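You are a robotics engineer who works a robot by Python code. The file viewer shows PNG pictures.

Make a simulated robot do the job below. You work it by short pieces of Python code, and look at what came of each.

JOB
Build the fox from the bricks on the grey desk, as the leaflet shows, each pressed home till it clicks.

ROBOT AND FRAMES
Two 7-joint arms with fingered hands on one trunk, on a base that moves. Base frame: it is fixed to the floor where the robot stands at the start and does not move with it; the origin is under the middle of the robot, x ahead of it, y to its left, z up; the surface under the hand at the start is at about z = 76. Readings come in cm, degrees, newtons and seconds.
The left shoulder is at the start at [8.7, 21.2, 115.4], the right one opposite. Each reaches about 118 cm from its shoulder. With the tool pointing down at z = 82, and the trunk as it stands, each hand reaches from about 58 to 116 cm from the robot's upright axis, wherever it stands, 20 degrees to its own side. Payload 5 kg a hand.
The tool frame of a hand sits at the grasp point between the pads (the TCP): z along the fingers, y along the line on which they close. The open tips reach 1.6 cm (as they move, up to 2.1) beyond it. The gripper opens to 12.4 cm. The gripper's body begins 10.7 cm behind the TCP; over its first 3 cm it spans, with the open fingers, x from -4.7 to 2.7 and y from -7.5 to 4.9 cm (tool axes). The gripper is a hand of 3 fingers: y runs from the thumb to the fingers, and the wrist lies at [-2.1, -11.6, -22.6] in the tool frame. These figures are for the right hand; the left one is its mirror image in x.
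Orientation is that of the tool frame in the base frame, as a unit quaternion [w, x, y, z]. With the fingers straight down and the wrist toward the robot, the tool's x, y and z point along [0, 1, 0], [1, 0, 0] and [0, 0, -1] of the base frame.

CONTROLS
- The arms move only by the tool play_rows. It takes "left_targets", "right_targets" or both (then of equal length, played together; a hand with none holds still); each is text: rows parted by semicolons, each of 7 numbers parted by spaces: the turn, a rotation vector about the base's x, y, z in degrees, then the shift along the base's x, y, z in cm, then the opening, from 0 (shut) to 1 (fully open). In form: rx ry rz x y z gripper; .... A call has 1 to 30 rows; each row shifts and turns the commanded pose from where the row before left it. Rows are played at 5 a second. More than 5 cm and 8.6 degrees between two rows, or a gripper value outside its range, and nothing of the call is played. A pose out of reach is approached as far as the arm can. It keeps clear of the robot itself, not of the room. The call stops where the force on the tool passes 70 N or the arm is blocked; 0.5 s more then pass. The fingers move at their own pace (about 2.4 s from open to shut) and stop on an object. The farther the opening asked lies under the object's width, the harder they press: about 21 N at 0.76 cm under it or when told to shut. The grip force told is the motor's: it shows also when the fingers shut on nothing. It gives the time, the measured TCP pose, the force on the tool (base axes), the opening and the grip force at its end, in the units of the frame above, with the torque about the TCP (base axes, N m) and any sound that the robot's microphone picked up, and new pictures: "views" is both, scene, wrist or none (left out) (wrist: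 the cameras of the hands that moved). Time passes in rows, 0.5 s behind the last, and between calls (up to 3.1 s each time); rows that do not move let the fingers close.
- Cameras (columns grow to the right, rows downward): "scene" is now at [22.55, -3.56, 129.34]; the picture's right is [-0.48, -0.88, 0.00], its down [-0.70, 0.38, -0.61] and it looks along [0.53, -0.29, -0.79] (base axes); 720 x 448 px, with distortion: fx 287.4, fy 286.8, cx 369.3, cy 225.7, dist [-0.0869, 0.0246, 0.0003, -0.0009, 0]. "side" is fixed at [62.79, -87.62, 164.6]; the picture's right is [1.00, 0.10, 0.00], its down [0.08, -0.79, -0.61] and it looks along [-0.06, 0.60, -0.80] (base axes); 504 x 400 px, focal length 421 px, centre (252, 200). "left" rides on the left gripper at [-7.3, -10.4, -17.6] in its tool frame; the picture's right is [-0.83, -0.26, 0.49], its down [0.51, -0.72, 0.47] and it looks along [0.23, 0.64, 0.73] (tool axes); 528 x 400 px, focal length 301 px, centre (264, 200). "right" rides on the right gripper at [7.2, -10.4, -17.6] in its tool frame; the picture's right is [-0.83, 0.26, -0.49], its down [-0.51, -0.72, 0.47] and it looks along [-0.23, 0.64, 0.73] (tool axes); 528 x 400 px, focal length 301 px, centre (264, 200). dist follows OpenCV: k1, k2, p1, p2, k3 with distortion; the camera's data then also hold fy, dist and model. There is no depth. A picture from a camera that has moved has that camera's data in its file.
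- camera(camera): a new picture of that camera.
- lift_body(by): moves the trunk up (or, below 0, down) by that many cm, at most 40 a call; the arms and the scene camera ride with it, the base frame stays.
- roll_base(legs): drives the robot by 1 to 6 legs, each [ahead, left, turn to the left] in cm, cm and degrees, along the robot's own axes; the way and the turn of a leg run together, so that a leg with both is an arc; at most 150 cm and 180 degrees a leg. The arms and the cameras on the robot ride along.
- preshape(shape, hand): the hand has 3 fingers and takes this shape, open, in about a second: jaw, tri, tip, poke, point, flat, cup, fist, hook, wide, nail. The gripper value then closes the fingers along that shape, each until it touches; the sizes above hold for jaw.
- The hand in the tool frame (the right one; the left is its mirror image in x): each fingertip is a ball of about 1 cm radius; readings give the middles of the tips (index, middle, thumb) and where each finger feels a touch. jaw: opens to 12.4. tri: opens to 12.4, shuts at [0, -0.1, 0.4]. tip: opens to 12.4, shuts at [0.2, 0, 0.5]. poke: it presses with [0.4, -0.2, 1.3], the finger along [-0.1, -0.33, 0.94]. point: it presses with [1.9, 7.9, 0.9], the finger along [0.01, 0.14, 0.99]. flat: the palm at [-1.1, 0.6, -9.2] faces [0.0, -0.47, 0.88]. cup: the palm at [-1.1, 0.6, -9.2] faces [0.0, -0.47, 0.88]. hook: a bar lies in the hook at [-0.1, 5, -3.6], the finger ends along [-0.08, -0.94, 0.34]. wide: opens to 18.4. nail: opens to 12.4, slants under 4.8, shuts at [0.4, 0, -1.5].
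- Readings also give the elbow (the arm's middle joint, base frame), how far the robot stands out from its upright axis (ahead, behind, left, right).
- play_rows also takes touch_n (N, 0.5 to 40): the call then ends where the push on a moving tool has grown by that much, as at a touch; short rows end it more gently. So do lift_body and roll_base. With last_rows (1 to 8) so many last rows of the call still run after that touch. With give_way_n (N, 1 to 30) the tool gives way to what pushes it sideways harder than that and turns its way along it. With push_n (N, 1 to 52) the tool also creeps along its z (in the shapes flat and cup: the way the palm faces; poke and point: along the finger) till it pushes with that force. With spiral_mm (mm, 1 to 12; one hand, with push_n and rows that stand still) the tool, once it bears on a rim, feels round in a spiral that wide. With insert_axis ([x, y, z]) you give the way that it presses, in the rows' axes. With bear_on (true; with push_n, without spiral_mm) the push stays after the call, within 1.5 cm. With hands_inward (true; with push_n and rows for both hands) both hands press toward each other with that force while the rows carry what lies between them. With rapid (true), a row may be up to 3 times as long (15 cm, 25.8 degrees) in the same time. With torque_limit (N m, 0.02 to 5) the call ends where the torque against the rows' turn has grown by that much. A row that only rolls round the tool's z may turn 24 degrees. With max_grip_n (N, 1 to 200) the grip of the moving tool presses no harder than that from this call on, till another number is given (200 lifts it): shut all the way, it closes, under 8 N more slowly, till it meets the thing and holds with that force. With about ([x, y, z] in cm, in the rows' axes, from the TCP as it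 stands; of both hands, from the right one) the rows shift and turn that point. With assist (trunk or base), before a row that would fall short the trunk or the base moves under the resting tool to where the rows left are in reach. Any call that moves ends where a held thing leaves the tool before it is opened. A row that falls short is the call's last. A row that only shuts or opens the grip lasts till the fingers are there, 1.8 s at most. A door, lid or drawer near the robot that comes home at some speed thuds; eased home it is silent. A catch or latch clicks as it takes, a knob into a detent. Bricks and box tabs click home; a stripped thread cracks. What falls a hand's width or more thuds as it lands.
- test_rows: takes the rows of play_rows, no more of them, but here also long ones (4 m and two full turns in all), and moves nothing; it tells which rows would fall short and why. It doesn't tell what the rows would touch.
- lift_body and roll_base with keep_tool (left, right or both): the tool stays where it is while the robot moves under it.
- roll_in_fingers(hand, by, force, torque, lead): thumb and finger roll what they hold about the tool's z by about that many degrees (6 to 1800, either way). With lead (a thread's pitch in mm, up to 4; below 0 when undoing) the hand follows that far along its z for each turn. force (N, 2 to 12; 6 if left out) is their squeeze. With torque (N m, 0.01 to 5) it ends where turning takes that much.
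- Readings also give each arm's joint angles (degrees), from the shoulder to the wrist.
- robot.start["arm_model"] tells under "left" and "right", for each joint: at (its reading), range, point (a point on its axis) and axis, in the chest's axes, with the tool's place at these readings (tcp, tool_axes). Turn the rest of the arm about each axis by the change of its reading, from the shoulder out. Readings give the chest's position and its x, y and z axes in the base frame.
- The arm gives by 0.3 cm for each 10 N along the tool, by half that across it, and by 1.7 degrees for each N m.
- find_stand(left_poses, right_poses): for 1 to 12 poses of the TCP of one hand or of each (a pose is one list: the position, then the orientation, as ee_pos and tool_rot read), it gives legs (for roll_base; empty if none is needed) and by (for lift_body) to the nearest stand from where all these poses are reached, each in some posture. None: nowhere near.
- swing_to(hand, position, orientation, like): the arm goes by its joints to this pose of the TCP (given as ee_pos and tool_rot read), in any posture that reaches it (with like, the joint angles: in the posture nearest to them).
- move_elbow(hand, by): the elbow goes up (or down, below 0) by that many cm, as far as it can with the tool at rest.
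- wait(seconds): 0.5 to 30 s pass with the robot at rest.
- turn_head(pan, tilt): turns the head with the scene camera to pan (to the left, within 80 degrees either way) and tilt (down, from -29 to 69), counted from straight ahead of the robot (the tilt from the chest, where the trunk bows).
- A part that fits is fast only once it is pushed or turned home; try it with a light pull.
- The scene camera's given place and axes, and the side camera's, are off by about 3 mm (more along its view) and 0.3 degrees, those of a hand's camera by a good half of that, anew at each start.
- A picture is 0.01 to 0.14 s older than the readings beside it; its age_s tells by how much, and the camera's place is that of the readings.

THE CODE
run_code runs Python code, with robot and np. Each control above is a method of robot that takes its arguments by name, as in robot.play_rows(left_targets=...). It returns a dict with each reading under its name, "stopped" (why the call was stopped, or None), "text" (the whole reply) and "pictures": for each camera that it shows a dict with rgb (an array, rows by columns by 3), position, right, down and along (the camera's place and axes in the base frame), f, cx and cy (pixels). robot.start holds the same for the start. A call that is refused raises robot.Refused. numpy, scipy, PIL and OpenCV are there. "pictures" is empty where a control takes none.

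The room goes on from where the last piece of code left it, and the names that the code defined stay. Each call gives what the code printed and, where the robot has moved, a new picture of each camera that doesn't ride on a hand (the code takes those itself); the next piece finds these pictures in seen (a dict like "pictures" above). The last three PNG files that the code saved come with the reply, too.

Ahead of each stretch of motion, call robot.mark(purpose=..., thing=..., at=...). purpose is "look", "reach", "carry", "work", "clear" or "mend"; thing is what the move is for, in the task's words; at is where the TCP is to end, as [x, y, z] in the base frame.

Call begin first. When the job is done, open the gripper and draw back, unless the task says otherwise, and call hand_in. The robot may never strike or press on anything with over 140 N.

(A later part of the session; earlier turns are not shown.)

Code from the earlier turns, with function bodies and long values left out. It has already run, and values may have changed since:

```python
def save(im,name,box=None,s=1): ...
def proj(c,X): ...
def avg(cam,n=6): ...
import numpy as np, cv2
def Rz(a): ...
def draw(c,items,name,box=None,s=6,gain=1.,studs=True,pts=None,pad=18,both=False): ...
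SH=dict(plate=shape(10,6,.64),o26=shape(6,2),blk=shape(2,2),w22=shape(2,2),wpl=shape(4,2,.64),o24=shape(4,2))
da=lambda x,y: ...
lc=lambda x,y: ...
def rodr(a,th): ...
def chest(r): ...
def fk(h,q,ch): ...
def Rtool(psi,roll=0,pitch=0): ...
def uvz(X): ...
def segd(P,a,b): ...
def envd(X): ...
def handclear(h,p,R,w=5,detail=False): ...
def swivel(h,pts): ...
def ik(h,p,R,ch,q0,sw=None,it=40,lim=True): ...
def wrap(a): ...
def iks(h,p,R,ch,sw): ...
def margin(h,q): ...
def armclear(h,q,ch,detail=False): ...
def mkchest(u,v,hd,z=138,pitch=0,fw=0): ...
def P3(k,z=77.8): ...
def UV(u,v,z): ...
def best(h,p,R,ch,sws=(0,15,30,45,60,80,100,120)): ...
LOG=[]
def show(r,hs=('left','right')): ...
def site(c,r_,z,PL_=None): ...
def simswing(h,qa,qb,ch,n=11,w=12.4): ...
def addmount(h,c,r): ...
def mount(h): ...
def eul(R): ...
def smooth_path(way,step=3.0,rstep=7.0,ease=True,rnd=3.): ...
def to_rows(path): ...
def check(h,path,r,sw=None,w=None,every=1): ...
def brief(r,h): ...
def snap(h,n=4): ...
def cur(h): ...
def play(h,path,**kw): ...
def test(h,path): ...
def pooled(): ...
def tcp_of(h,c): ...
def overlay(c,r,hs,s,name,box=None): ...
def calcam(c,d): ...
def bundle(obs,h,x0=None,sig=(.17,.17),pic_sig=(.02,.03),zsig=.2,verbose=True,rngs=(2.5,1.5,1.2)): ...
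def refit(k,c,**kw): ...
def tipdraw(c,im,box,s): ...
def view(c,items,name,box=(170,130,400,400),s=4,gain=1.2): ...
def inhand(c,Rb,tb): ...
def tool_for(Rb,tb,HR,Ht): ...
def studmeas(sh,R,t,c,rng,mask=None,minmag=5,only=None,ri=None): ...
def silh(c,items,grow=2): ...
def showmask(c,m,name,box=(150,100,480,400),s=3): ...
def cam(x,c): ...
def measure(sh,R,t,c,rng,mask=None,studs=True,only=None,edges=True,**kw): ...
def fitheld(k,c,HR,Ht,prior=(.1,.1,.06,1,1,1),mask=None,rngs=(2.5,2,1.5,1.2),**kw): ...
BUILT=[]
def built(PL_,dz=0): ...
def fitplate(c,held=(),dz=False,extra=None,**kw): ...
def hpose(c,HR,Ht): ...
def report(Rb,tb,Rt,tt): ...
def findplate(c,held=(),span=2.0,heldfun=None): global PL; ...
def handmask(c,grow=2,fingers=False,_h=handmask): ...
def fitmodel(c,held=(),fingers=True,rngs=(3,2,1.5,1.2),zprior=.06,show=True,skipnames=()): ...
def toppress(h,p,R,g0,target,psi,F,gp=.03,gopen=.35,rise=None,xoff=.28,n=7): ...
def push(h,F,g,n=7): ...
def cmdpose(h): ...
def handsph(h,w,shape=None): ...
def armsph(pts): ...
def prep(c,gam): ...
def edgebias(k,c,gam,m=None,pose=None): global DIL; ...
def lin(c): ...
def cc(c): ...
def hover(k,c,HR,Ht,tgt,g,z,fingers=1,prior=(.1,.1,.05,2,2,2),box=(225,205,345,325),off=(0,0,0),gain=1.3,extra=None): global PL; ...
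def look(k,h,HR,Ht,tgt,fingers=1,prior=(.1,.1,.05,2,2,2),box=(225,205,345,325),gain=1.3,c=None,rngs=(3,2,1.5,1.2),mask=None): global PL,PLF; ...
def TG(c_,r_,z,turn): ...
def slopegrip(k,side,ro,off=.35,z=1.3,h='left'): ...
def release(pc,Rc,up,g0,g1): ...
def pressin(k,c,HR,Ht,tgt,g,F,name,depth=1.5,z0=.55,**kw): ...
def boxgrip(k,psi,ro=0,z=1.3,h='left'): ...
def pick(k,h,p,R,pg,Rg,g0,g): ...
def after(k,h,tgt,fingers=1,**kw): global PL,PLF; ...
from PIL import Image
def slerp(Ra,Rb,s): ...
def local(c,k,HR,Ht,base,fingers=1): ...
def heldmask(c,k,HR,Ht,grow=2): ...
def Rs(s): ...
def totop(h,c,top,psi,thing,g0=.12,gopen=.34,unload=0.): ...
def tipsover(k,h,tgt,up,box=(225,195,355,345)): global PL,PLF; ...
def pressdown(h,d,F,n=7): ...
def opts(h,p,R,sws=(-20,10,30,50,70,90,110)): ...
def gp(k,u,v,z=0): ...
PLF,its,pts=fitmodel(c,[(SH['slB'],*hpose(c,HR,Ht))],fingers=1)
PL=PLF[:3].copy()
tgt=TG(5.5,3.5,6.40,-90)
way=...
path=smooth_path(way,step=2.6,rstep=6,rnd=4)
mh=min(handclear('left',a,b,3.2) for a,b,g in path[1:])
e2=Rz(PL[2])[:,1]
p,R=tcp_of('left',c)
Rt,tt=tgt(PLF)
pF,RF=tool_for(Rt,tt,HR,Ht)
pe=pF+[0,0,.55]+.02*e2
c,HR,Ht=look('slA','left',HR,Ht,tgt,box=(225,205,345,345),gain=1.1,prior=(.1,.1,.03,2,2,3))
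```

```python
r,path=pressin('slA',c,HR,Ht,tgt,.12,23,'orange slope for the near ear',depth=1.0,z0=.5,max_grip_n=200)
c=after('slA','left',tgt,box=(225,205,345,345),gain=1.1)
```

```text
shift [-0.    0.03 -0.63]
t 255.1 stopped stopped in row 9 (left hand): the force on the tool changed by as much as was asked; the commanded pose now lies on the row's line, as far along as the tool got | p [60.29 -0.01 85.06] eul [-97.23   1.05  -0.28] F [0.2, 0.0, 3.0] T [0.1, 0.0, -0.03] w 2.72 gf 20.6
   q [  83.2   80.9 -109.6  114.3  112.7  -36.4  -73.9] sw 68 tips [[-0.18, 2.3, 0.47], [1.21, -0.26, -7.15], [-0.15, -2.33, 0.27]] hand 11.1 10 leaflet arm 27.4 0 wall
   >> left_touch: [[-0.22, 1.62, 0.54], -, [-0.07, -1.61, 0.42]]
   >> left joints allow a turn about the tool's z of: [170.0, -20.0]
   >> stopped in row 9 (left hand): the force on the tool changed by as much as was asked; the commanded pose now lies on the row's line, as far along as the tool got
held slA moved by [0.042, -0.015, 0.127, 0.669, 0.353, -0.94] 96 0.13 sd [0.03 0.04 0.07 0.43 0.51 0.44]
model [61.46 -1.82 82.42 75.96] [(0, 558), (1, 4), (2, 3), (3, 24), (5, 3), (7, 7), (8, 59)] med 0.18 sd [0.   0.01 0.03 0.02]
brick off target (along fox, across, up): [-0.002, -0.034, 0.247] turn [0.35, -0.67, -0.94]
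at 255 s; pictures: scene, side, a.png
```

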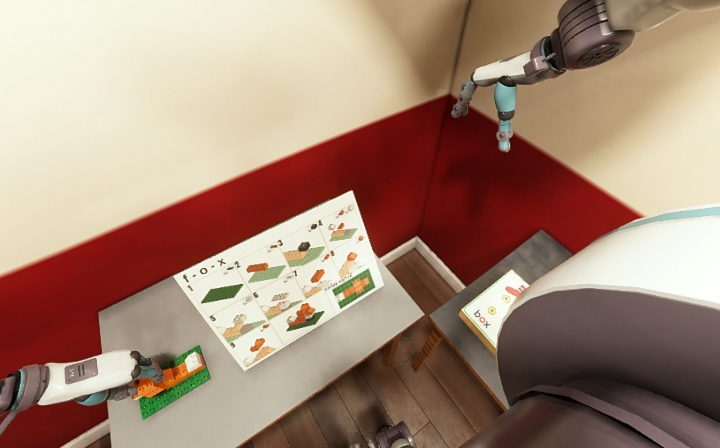

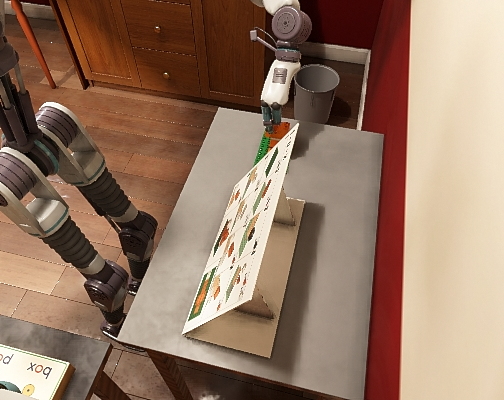

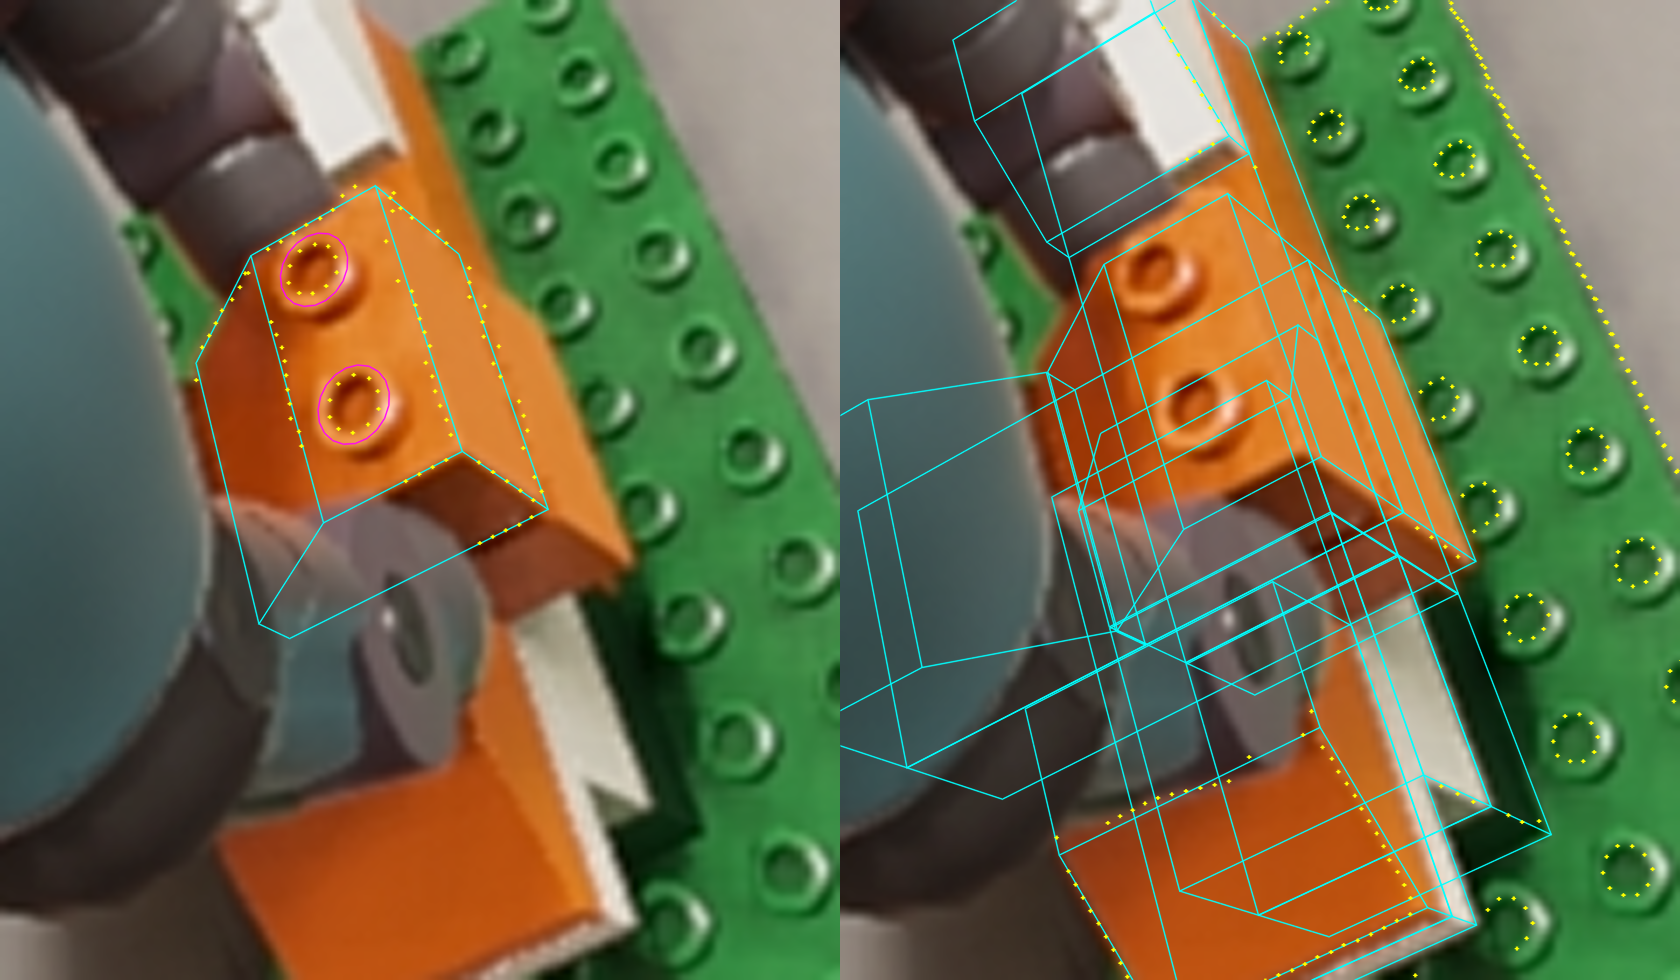

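```python
Rt,tt=tgt(PLF); top=tt+Rt@[-.45,0,.23+2.28]
r=totop('left',c,top,PL[2]-180,'orange slope for the near ear')
c,tb,Rt=tipsover('slA','left',tgt,.23)
```

```text
t 259.0 stopped None | p [59.77 -0.14 87.11] eul [-97.57   0.26  -0.44] F [-0.9, -0.6, 1.0] T [-0.01, -0.01, 0.01] w 0.41 gf 0.1
   q [  84.1   82.2 -108.   116.   112.5  -39.5  -72.1] sw 70 tips [[-0.33, 1.16, 0.49], [1.27, -0.43, -5.6], [-0.05, -1.19, 0.31]] hand 11.5 10 leaflet arm 27.3 0 wall
   >> left joints allow a turn about the tool's z of: [160.0, -30.0]
model [61.56 -1.77 82.33 75.82] [(0, 530), (1, 3), (3, 21), (5, 3), (7, 7), (8, 92), (9, 24)] med 0.19 sd [0.   0.01 0.04 0.02]
tips in brick frame [[-0.63 -1.28  3.49]
 [-0.35  1.07  3.66]]
brick offset (own axes) [ 0.08 -0.06  0.  ] -0.07 71 0.12
at 259 s; pictures: scene, side, a.png
```

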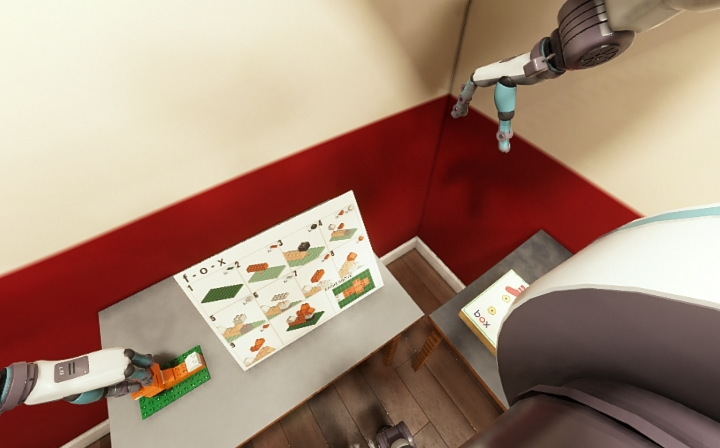

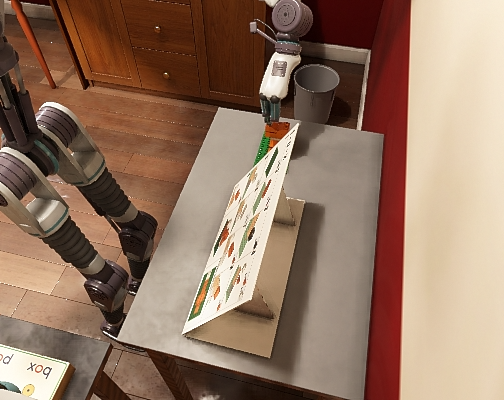

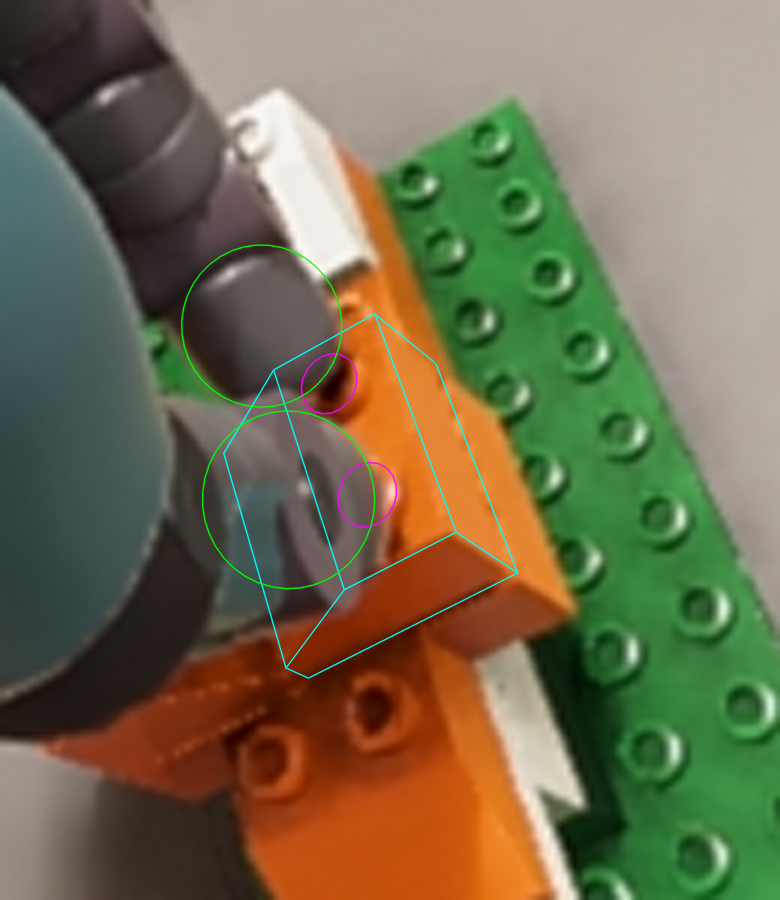

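```python
r=pressdown('left',Rt@np.array([.03,.1,-.05]),31)
c,tb,Rt=tipsover('slA','left',tgt,0.)
```

```text
t 261.2 stopped None | p [59.8  -0.25 86.49] eul [-97.68   0.15  -0.56] F [-1.5, 1.5, 31.7] T [-0.04, 0.14, -0.01] w 0.33 gf 0.1
   q [  83.    81.7 -107.7  115.3  113.2  -38.8  -73.1] sw 70 tips [[-0.25, 1.01, 0.45], [1.27, -0.43, -5.6], [-0.01, -1.21, 0.41]] hand 11.3 10 leaflet arm 27.5 0 wall
   >> left_mean force: [-1.73, -0.12, 26.46]
   >> left_touch: [[-0.4, 0.87, 1.42], -, [-0.27, -1.31, 1.32]]
   >> right_mean force: [0.05, -0.18, 0.05]
   >> left joints allow a turn about the tool's z of: [160.0, -20.0]
   >> heard: click, pop
model [61.46 -1.75 82.34 75.86] [(0, 536), (1, 6), (3, 22), (5, 3), (7, 10), (8, 79), (9, 24)] med 0.18 sd [0.   0.01 0.04 0.02]
tips in brick frame [[-0.6  -1.19  3.22]
 [-0.37  1.03  3.23]]
brick offset (own axes) [-0.06  0.06  0.  ] 0.06 58 0.1
at 261 s; pictures: scene, side, a.png
```

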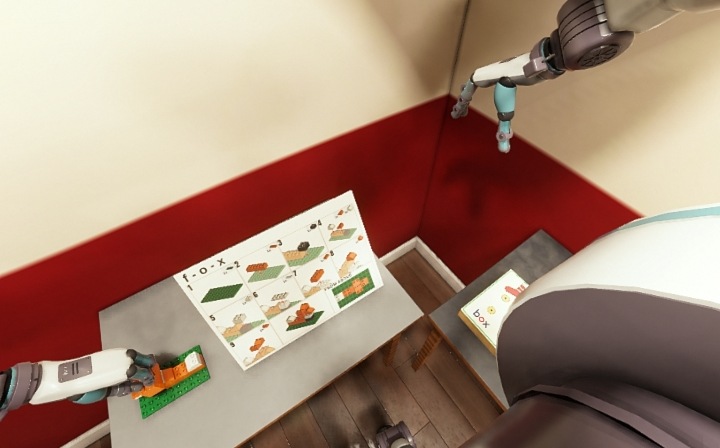

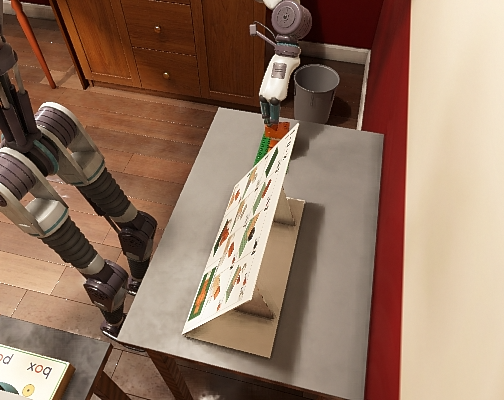

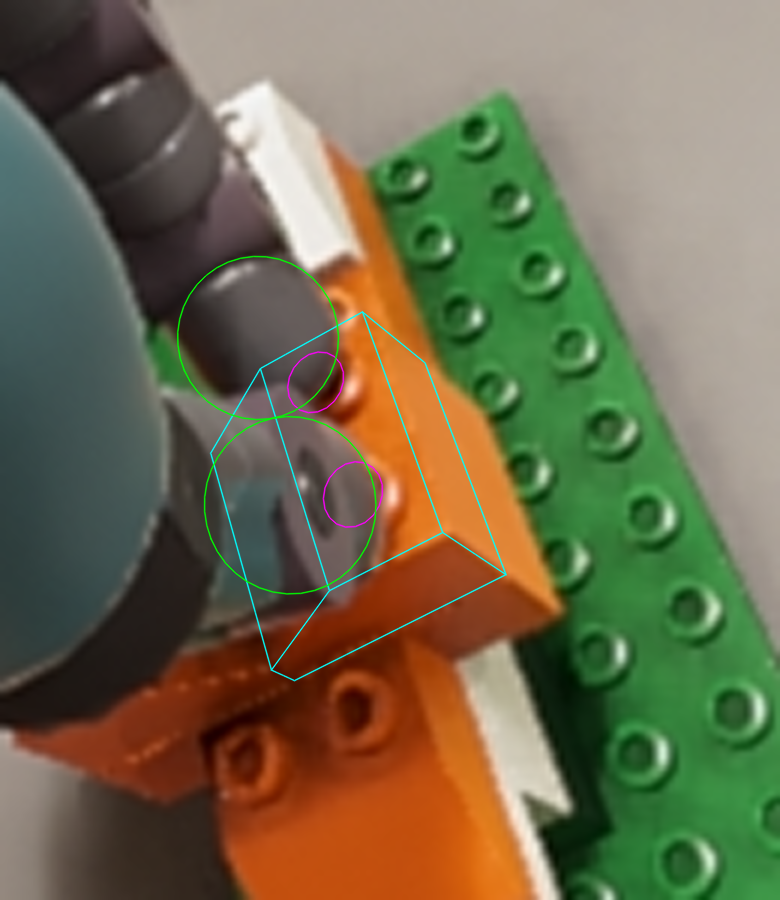

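```python
print(LOG[-1]['text'][-200:])
c=snap('left',n=12)
BUILT.append(('slA',5.5,3.5,6.40,-90))
box=(205,200,350,375); s=6
i0=np.array(Image.fromarray(np.clip(c['rgb']*1.15,0,255).astype(np.uint8)).crop(box).resize(((box[2]-box[0])*s,(box[3]-box[1])*s),Image.BICUBIC))
its=[(SH[b[0]],*TG(*b[1:])(PLF)) for b in BUILT if b[0] in ('o24','slB','slA','slC','wpl')]
i1=draw(cc(c),its,None,box,s,1.15,studs=False)
save(np.hstack([i0,i1]),'a.png')
sd=avg('side'); sc=avg('scene')
for nm,k in (('b',sd),('c',sc)):
    u=proj(k,site(5,2.5,80,PL))[0]
    b=(int(u[0])-40,int(u[1])-35,int(u[0])+40,int(u[1])+35)
    Image.fromarray(np.clip(k['rgb'],0,255).astype(np.uint8)).crop(b).resize((960,840),Image.BICUBIC).save(nm+'.png')
```

```text
, 26.0, 76.1, 62.7]
chest position: [10.46, -23.83, 136.75]
chest axes: [[0.9526, -0.2406, -0.1864], [0.2451, 0.9695, 0.001], [0.1805, -0.0466, 0.9825]]
head pan, tilt: [-28.5, 52.6]
heard: click, pop
at 261 s; pictures: a.png, b.png, c.png
```

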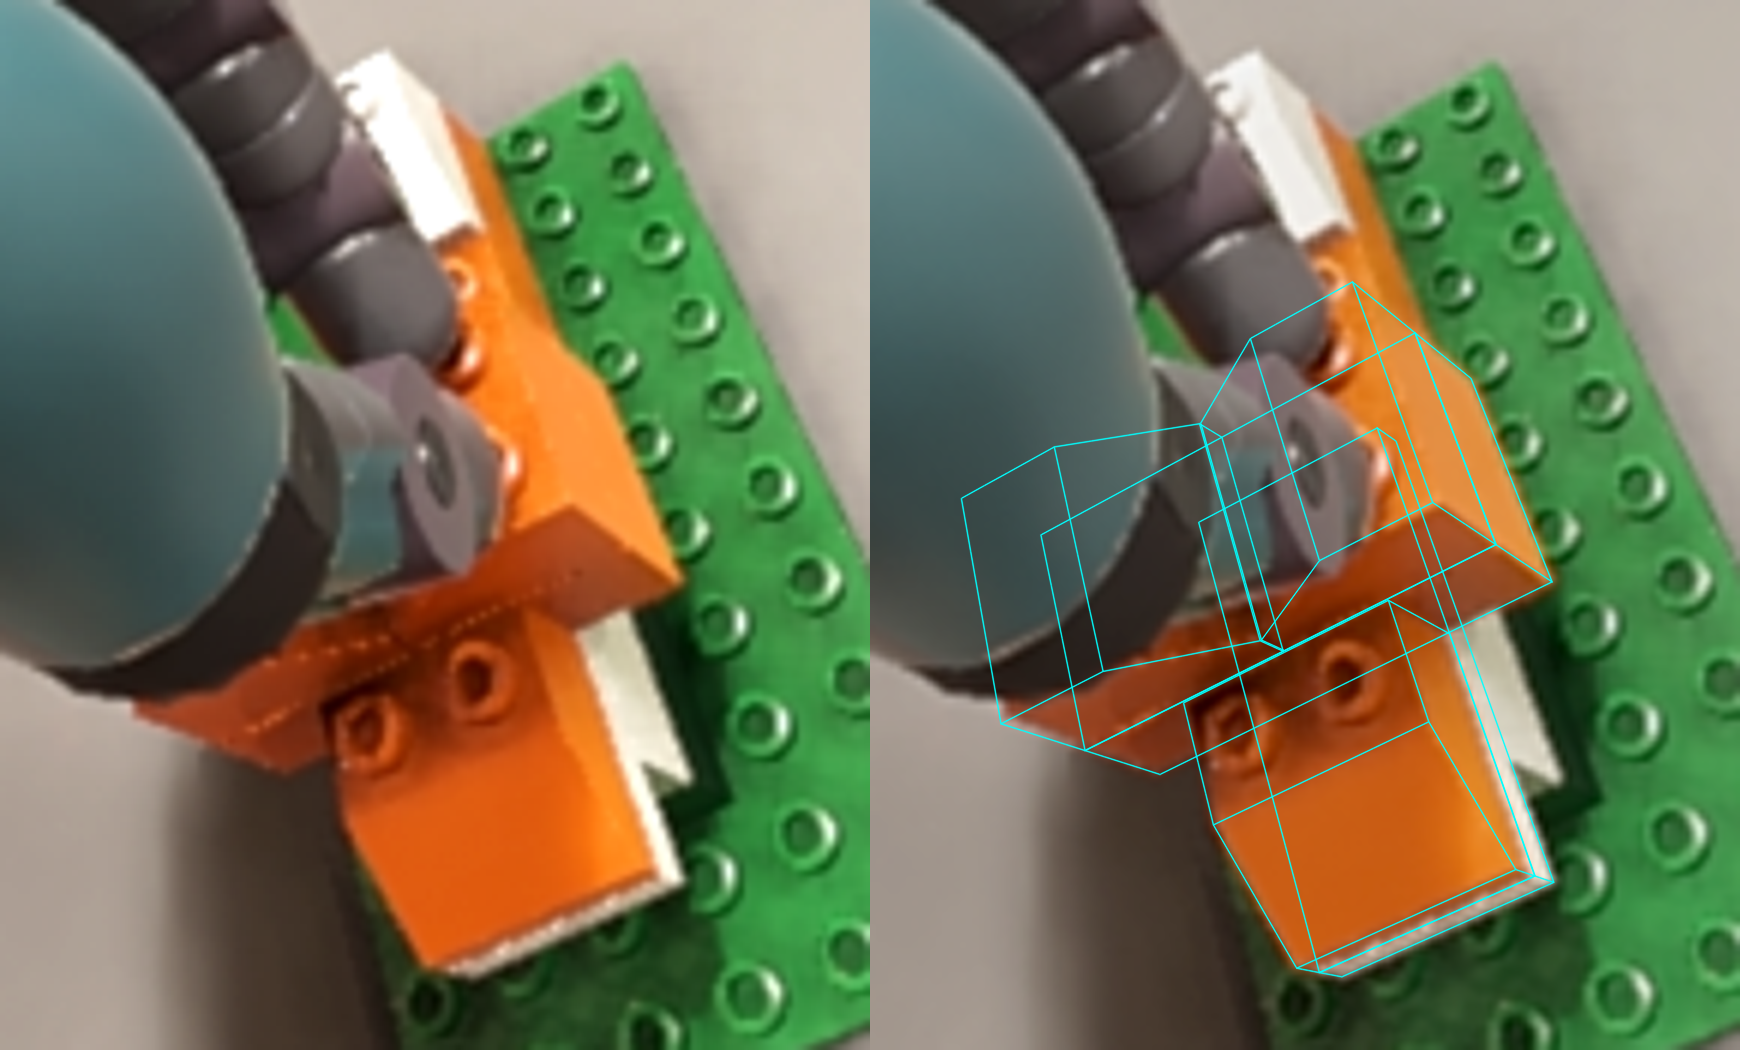

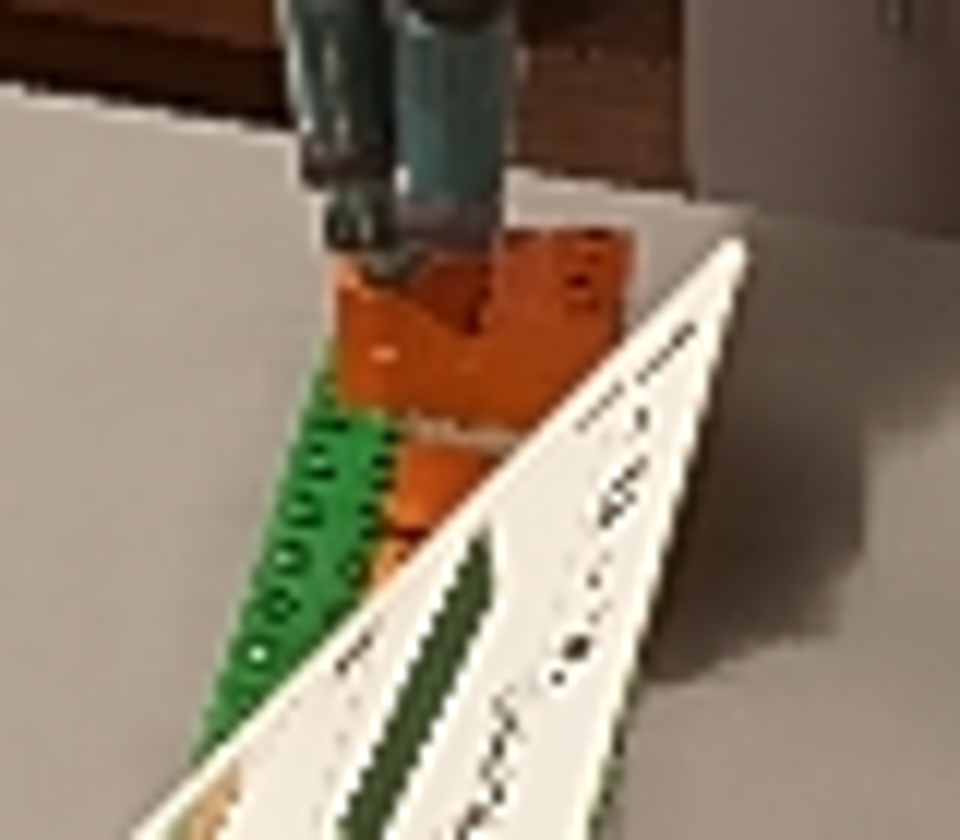

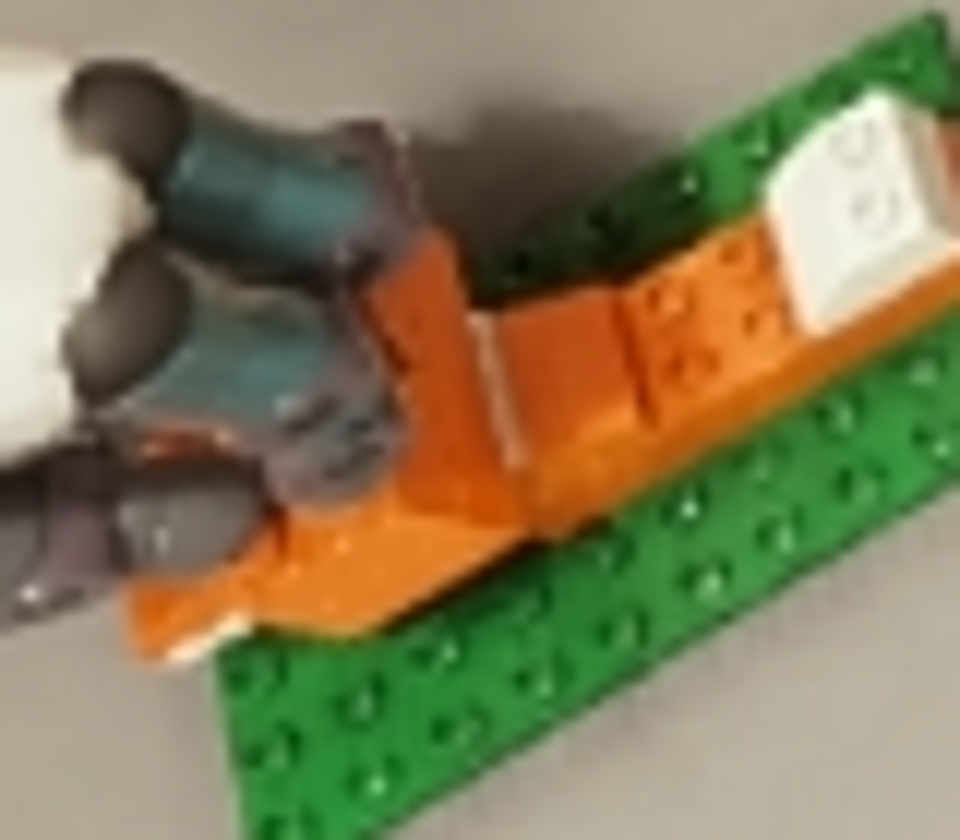

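```python
pc,Rc=cmdpose('left'); p,R=tcp_of('left',c); pc=p-[0,0,31.7/24]
Rp=Rtool(PL[2]-180+5,0)
ctr=site(5.5,2.5,PLF[3]+.64+6.40+1.91+.08,PLF)
tipmid=np.array([-.15,-.08,.43]); pt=ctr-Rp@tipmid; print(p,pt)
robot.mark(purpose='mend',thing='orange 2x4 brick',at=pt.round(1).tolist())
p1=p+[0,0,.45]
path=[(pc,R,.02),(pc*.45+p*.55,R,.02),(p+[0,0,.1],R,.02),(p1,R,.02),(np.r_[(p*.55+pt*.45)[:2],p1[2]],slerp(R,Rp,.5),.02),(np.r_[(p*.12+pt*.88)[:2],pt[2]+1.35],Rp,.02),(pt+[0,0,.8],Rp,.02),(pt+[0,0,.55],Rp,.02)]
r=play('left',path)
c=snap('left',n=8); p,R=tcp_of('left',c)
PLF,its,pts=fitmodel(c,[],fingers=True,skipnames=('o24','slA','slB')); PL=PLF[:3].copy()
tips=np.array(c['read']['left_fingertips'])@R.T+p
print(((tips-site(5.5,2.5,PLF[3]+.64+6.40+1.91,PLF))@Rz(PL[2])))
box=(215,195,360,370); s=6
i0=np.array(Image.fromarray(np.clip(c['rgb']*1.15,0,255).astype(np.uint8)).crop(box).resize(((box[2]-box[0])*s,(box[3]-box[1])*s),Image.BICUBIC))
its=[(SH[b[0]],*TG(*b[1:])(PLF)) for b in BUILT if b[0] in ('o24','slB','slA','slC','wpl')]
i1=tipdraw(c,draw(cc(c),its,None,box,s,1.15,studs=False),box,s)
save(np.hstack([i0,i1]),'a.png')
```

```text
[59.71 -0.08 86.56] [61.82 -0.25 85.32]
t 263.1 stopped None | p [61.9  -0.3  86.04] eul [-93.09  -0.13   0.57] F [-0.3, 0.2, 1.3] T [0.01, 0.0, 0.01] w 0.26 gf 0.1
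   q [  82.3   80.5 -106.6  113.6  111.   -37.3  -67.5] sw 70 tips [[-0.3, 1.1, 0.58], [1.27, -0.43, -5.6], [-0.01, -1.21, 0.41]] hand 11.2 10 leaflet arm 26.2 0 wall
   >> left_touch: [[0.4, 1.14, 1.43], -, [0.93, -1.43, 1.49]]
   >> left joints allow a turn about the tool's z of: [160.0, -20.0]
model [61.36 -1.76 82.17 75.92] [(0, 553), (1, 21), (2, 1), (3, 72), (5, 2), (8, 92)] med 0.23 sd [0.   0.01 0.03 0.01]
[[-1.1  -0.08  0.49]
 [ 0.5  -1.54  6.68]
 [ 1.23 -0.18  0.68]]
at 263 s; pictures: scene, side, a.png
```

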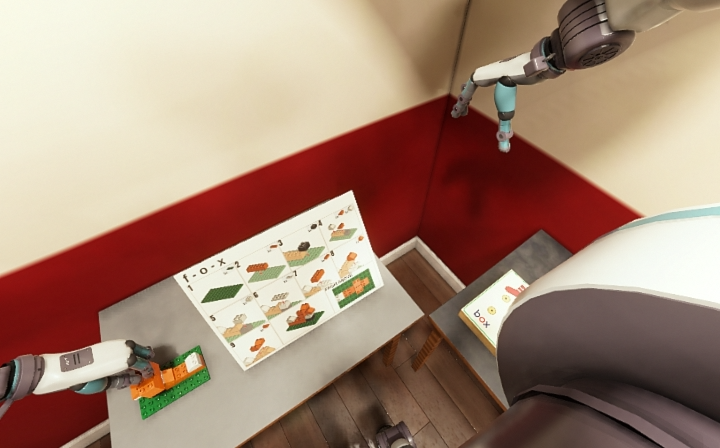

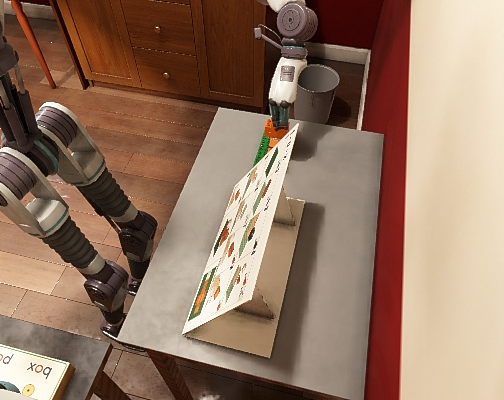

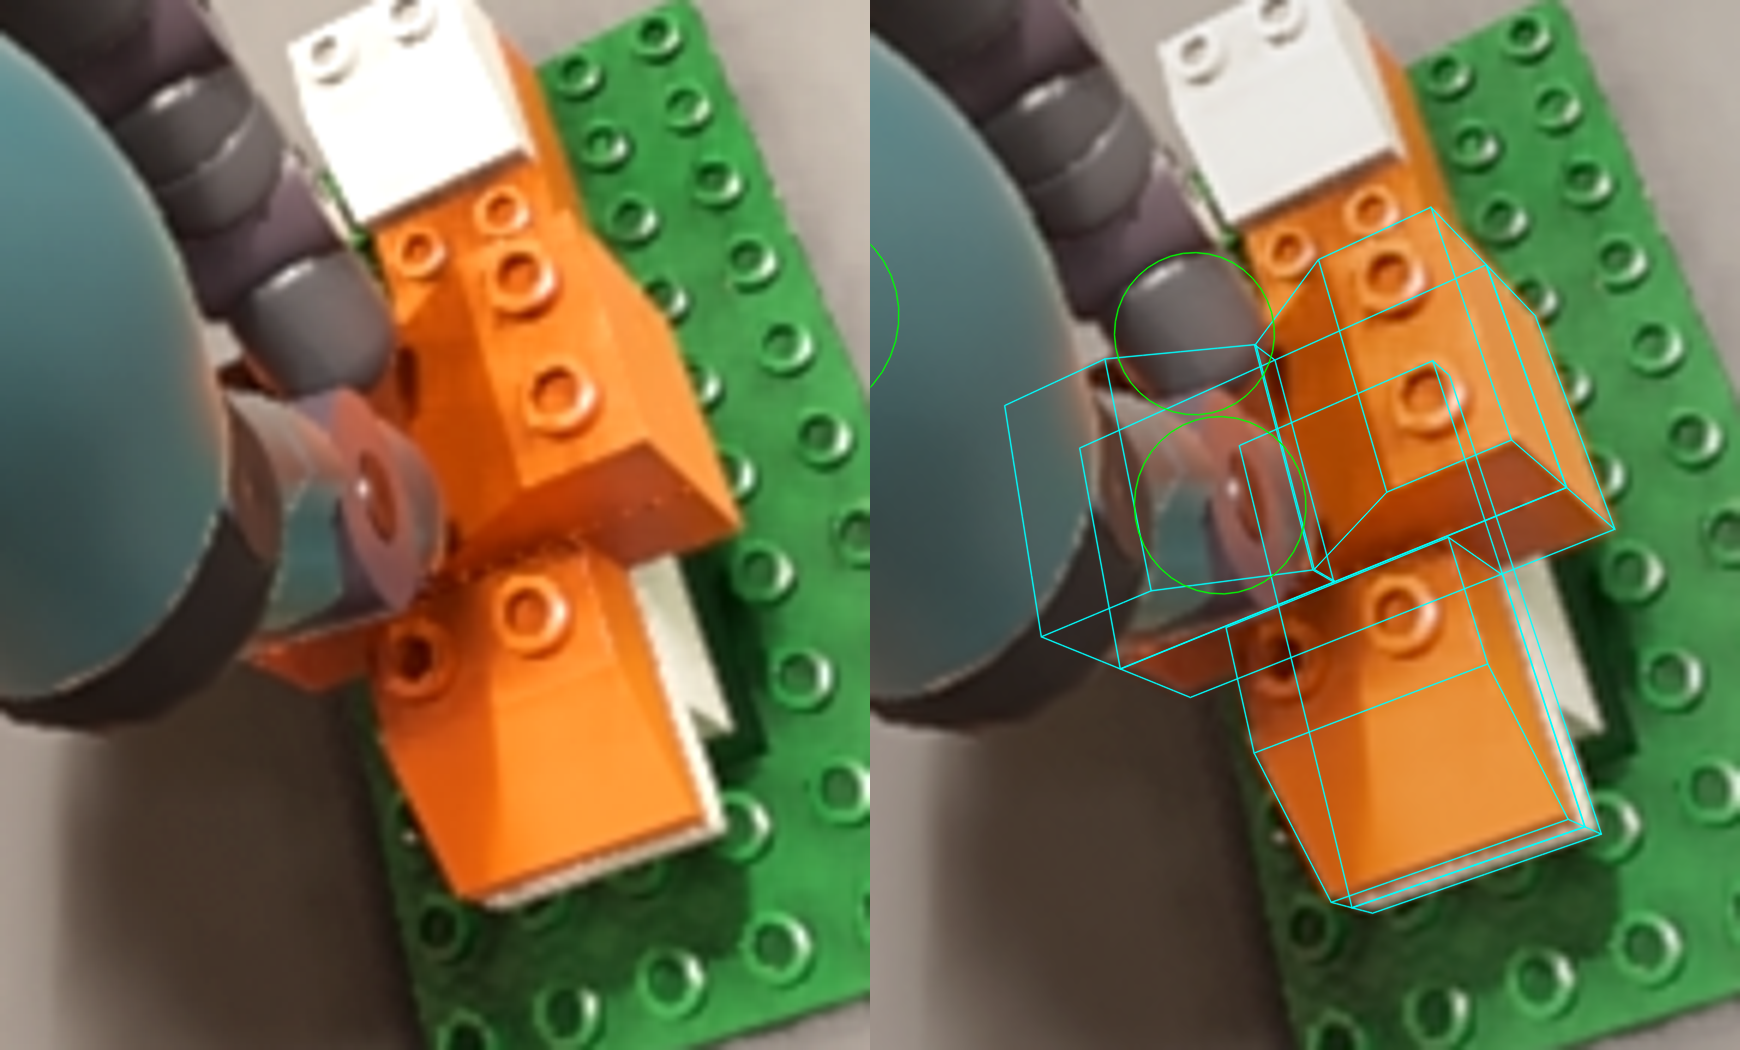

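```python
e2=Rz(PL[2])[:,1]; e1=Rz(PL[2])[:,0]
r=pressdown('left',.1*e2-.05*e1+[0,0,-.05],32)
def headpic(box=(215,195,360,370),s=6,skip=('o24','slA','slB')):
    global PLF,PL
    c=snap('left',n=10); p,R=tcp_of('left',c)
    PLF,its,pts=fitmodel(c,[],fingers=True,skipnames=skip); PL=PLF[:3].copy()
    i0=np.array(Image.fromarray(np.clip(c['rgb']*1.15,0,255).astype(np.uint8)).crop(box).resize(((box[2]-box[0])*s,(box[3]-box[1])*s),Image.BICUBIC))
    its=[(SH[b[0]],*TG(*b[1:])(PLF)) for b in BUILT if b[0] in ('o24','slB','slA','slC','wpl')]
    save(np.hstack([i0,draw(cc(c),its,None,box,s,1.15,studs=True)]),'a.png'); return c
c=headpic()
```

```text
t 265.3 stopped None | p [61.77 -0.32 85.65] eul [-93.09   0.12  -0.11] F [-1.9, 6.1, 34.2] T [-0.25, 0.05, 0.03] w 0.04 gf 0.1
   q [  81.3   80.3 -106.1  113.1  112.1  -36.6  -69. ] sw 70 tips [[-0.27, 0.88, 0.4], [1.27, -0.43, -5.6], [0.06, -1.29, 0.42]] hand 11.2 10 leaflet arm 26.3 0 wall
   >> left_mean force: [-1.36, 1.41, 28.65]
   >> left_touch: [[-0.15, 1.1, 1.55], -, [0.93, -1.62, 1.46]]
   >> right_mean force: [-0.08, 0.05, 0.05]
   >> left joints allow a turn about the tool's z of: [160.0, -20.0]
   >> heard: click
model [61.36 -1.77 82.23 76.01] [(0, 556), (1, 14), (3, 69), (5, 3), (8, 91)] med 0.23 sd [0.   0.01 0.03 0.01]
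at 265 s; pictures: scene, side, a.png
```

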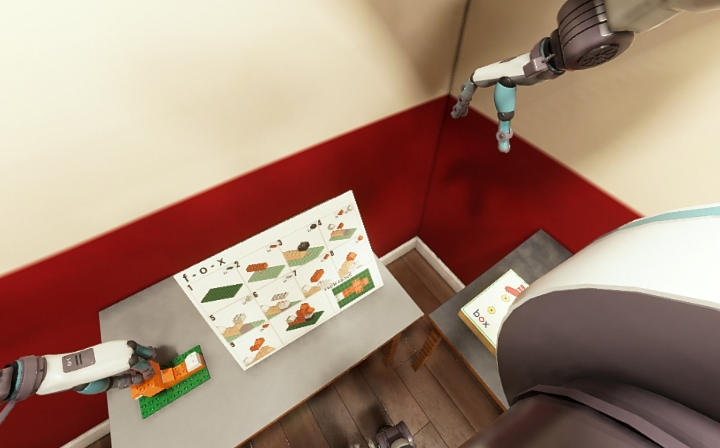

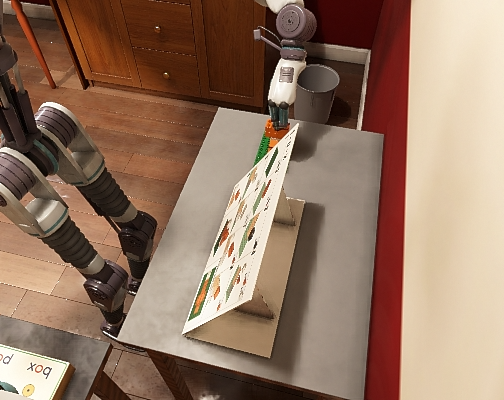

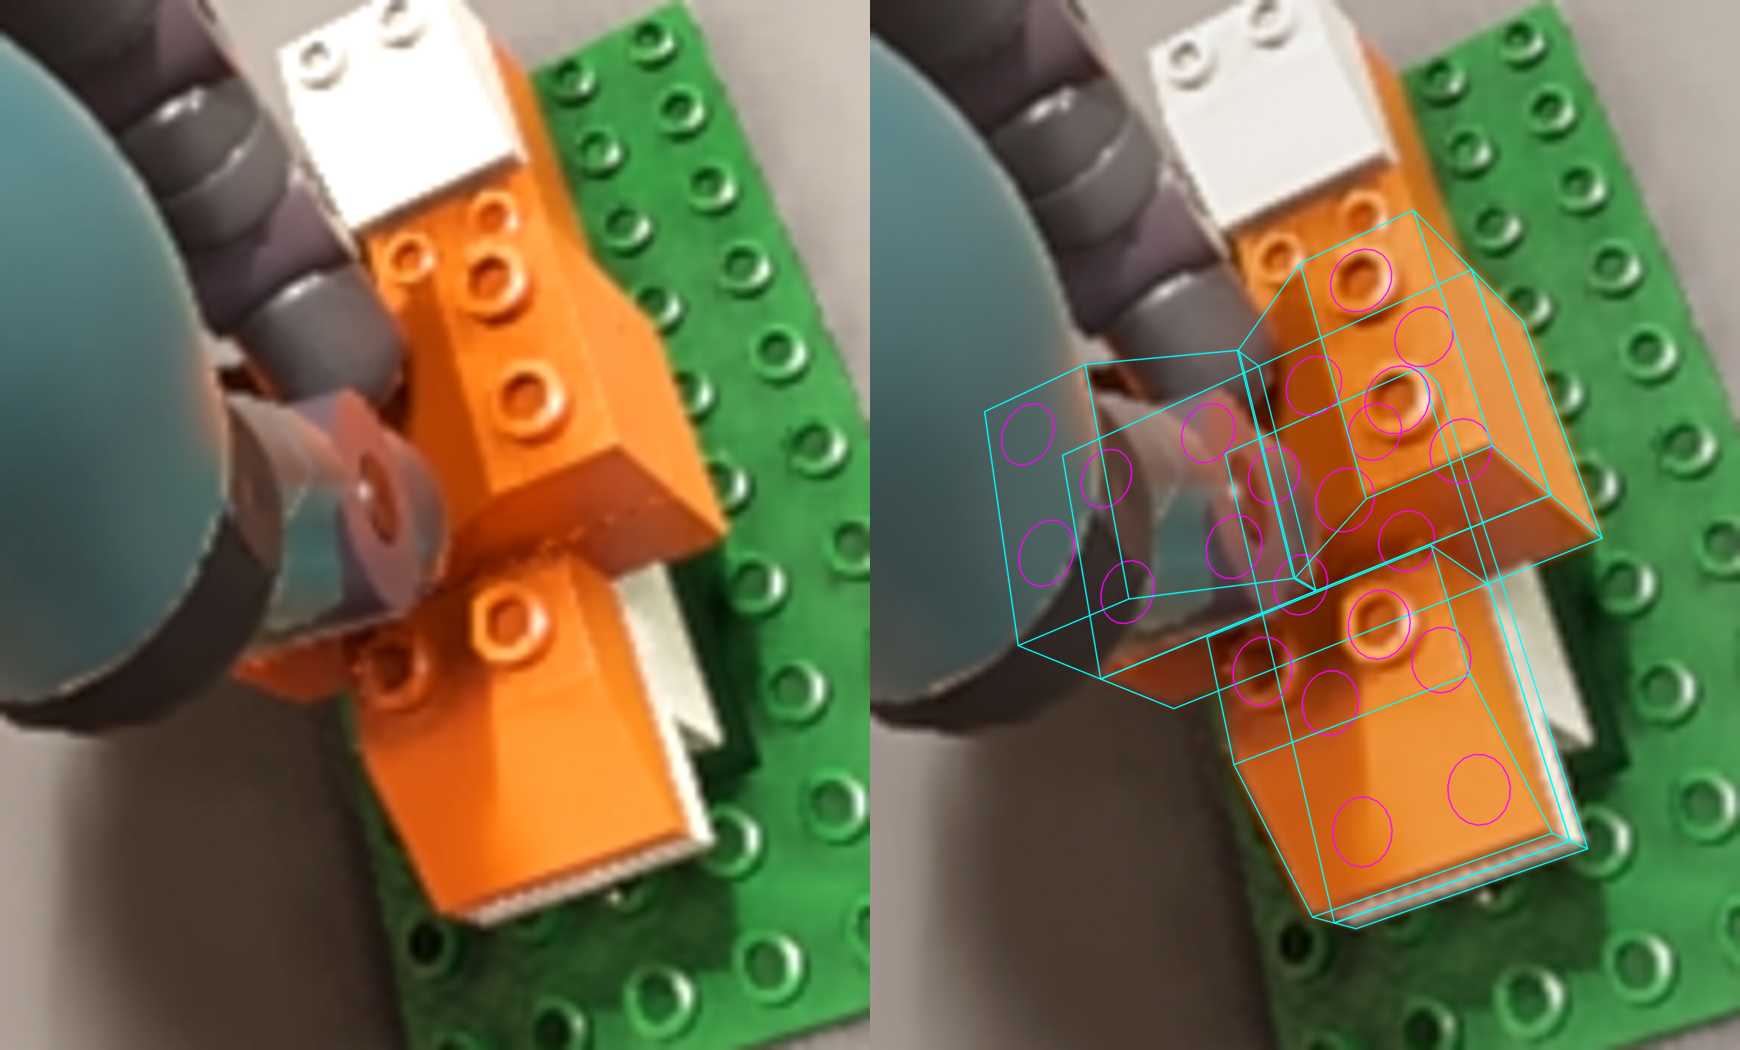

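```python
p,R=tcp_of('left',c); pc=p-[0,0,34/24]
e2=Rz(PL[2])[:,1]; e1=Rz(PL[2])[:,0]
pe=p+[0,0,6.]-3.5*e2+4*e1; pfin=p+[0,0,15]-3.5*e2+17*e1
robot.mark(purpose='clear',thing='fox',at=pfin.round(1).tolist())
path=[(pc,R,.02),(pc*.45+p*.55,R,.02)]+smooth_path([(p+[0,0,.15],R,.02),(p+[0,0,3.2],R,.05),(pe,R,.5)],step=1.8,rstep=6,rnd=1.5)
print([ (a-p).round(1).tolist() for a,b,g in path]); check('left',[path[-1],(pfin,R,1.)],LOG[-1])
r=play('left',path)
c=headpic(box=(250,170,400,345))
```

```text
[[0.0, 0.0, -1.4], [0.0, 0.0, -0.6], [0.0, 0.0, 0.2], [0.0, 0.0, 0.7], [0.0, 0.0, 2.2], [0.3, 0.3, 3.4], [1.0, 0.9, 3.9], [1.7, 1.5, 4.4], [2.4, 2.1, 4.9], [3.2, 2.8, 5.4], [3.8, 3.3, 5.8], [4.0, 3.5, 6.0]]
0 [64.6 12.3 91.7] [-93.   0.  -0.] g0.50 True [ 109   82 -128  110  121  -43  -74] sw70 hand 14.3 10 leaflet arm 23.2 0 wall
1 [ 64.6  25.3 100.7] [-93.   0.  -0.] g1.00 True [ 118   93 -123  104  123  -65  -81] sw81 hand 20.3 0 wall arm 24.0 0 wall
t 268.0 stopped None | p [65.85  3.26 91.75] eul [-93.21  -0.24   0.22] F [1.4, -1.0, 0.6] T [0.04, 0.01, -0.01] w 4.79 gf 0.1
   q [  84.1   83.5 -100.1  110.7  116.4  -46.7  -71.1] sw 74 tips [[-0.01, 3.55, 0.48], [1.27, -0.43, -5.6], [-0.04, -3.63, 0.34]] hand 14.6 10 leaflet arm 23.2 0 wall
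   >> left joints allow a turn about the tool's z of: [150.0, -40.0]
model [61.53 -1.79 84.04 75.89] [(0, 140), (1, 5), (2, 1), (3, 39), (8, 35)] med 0.26 sd [0.01 0.02 0.08 0.04]
at 268 s; pictures: scene, side, a.png
```

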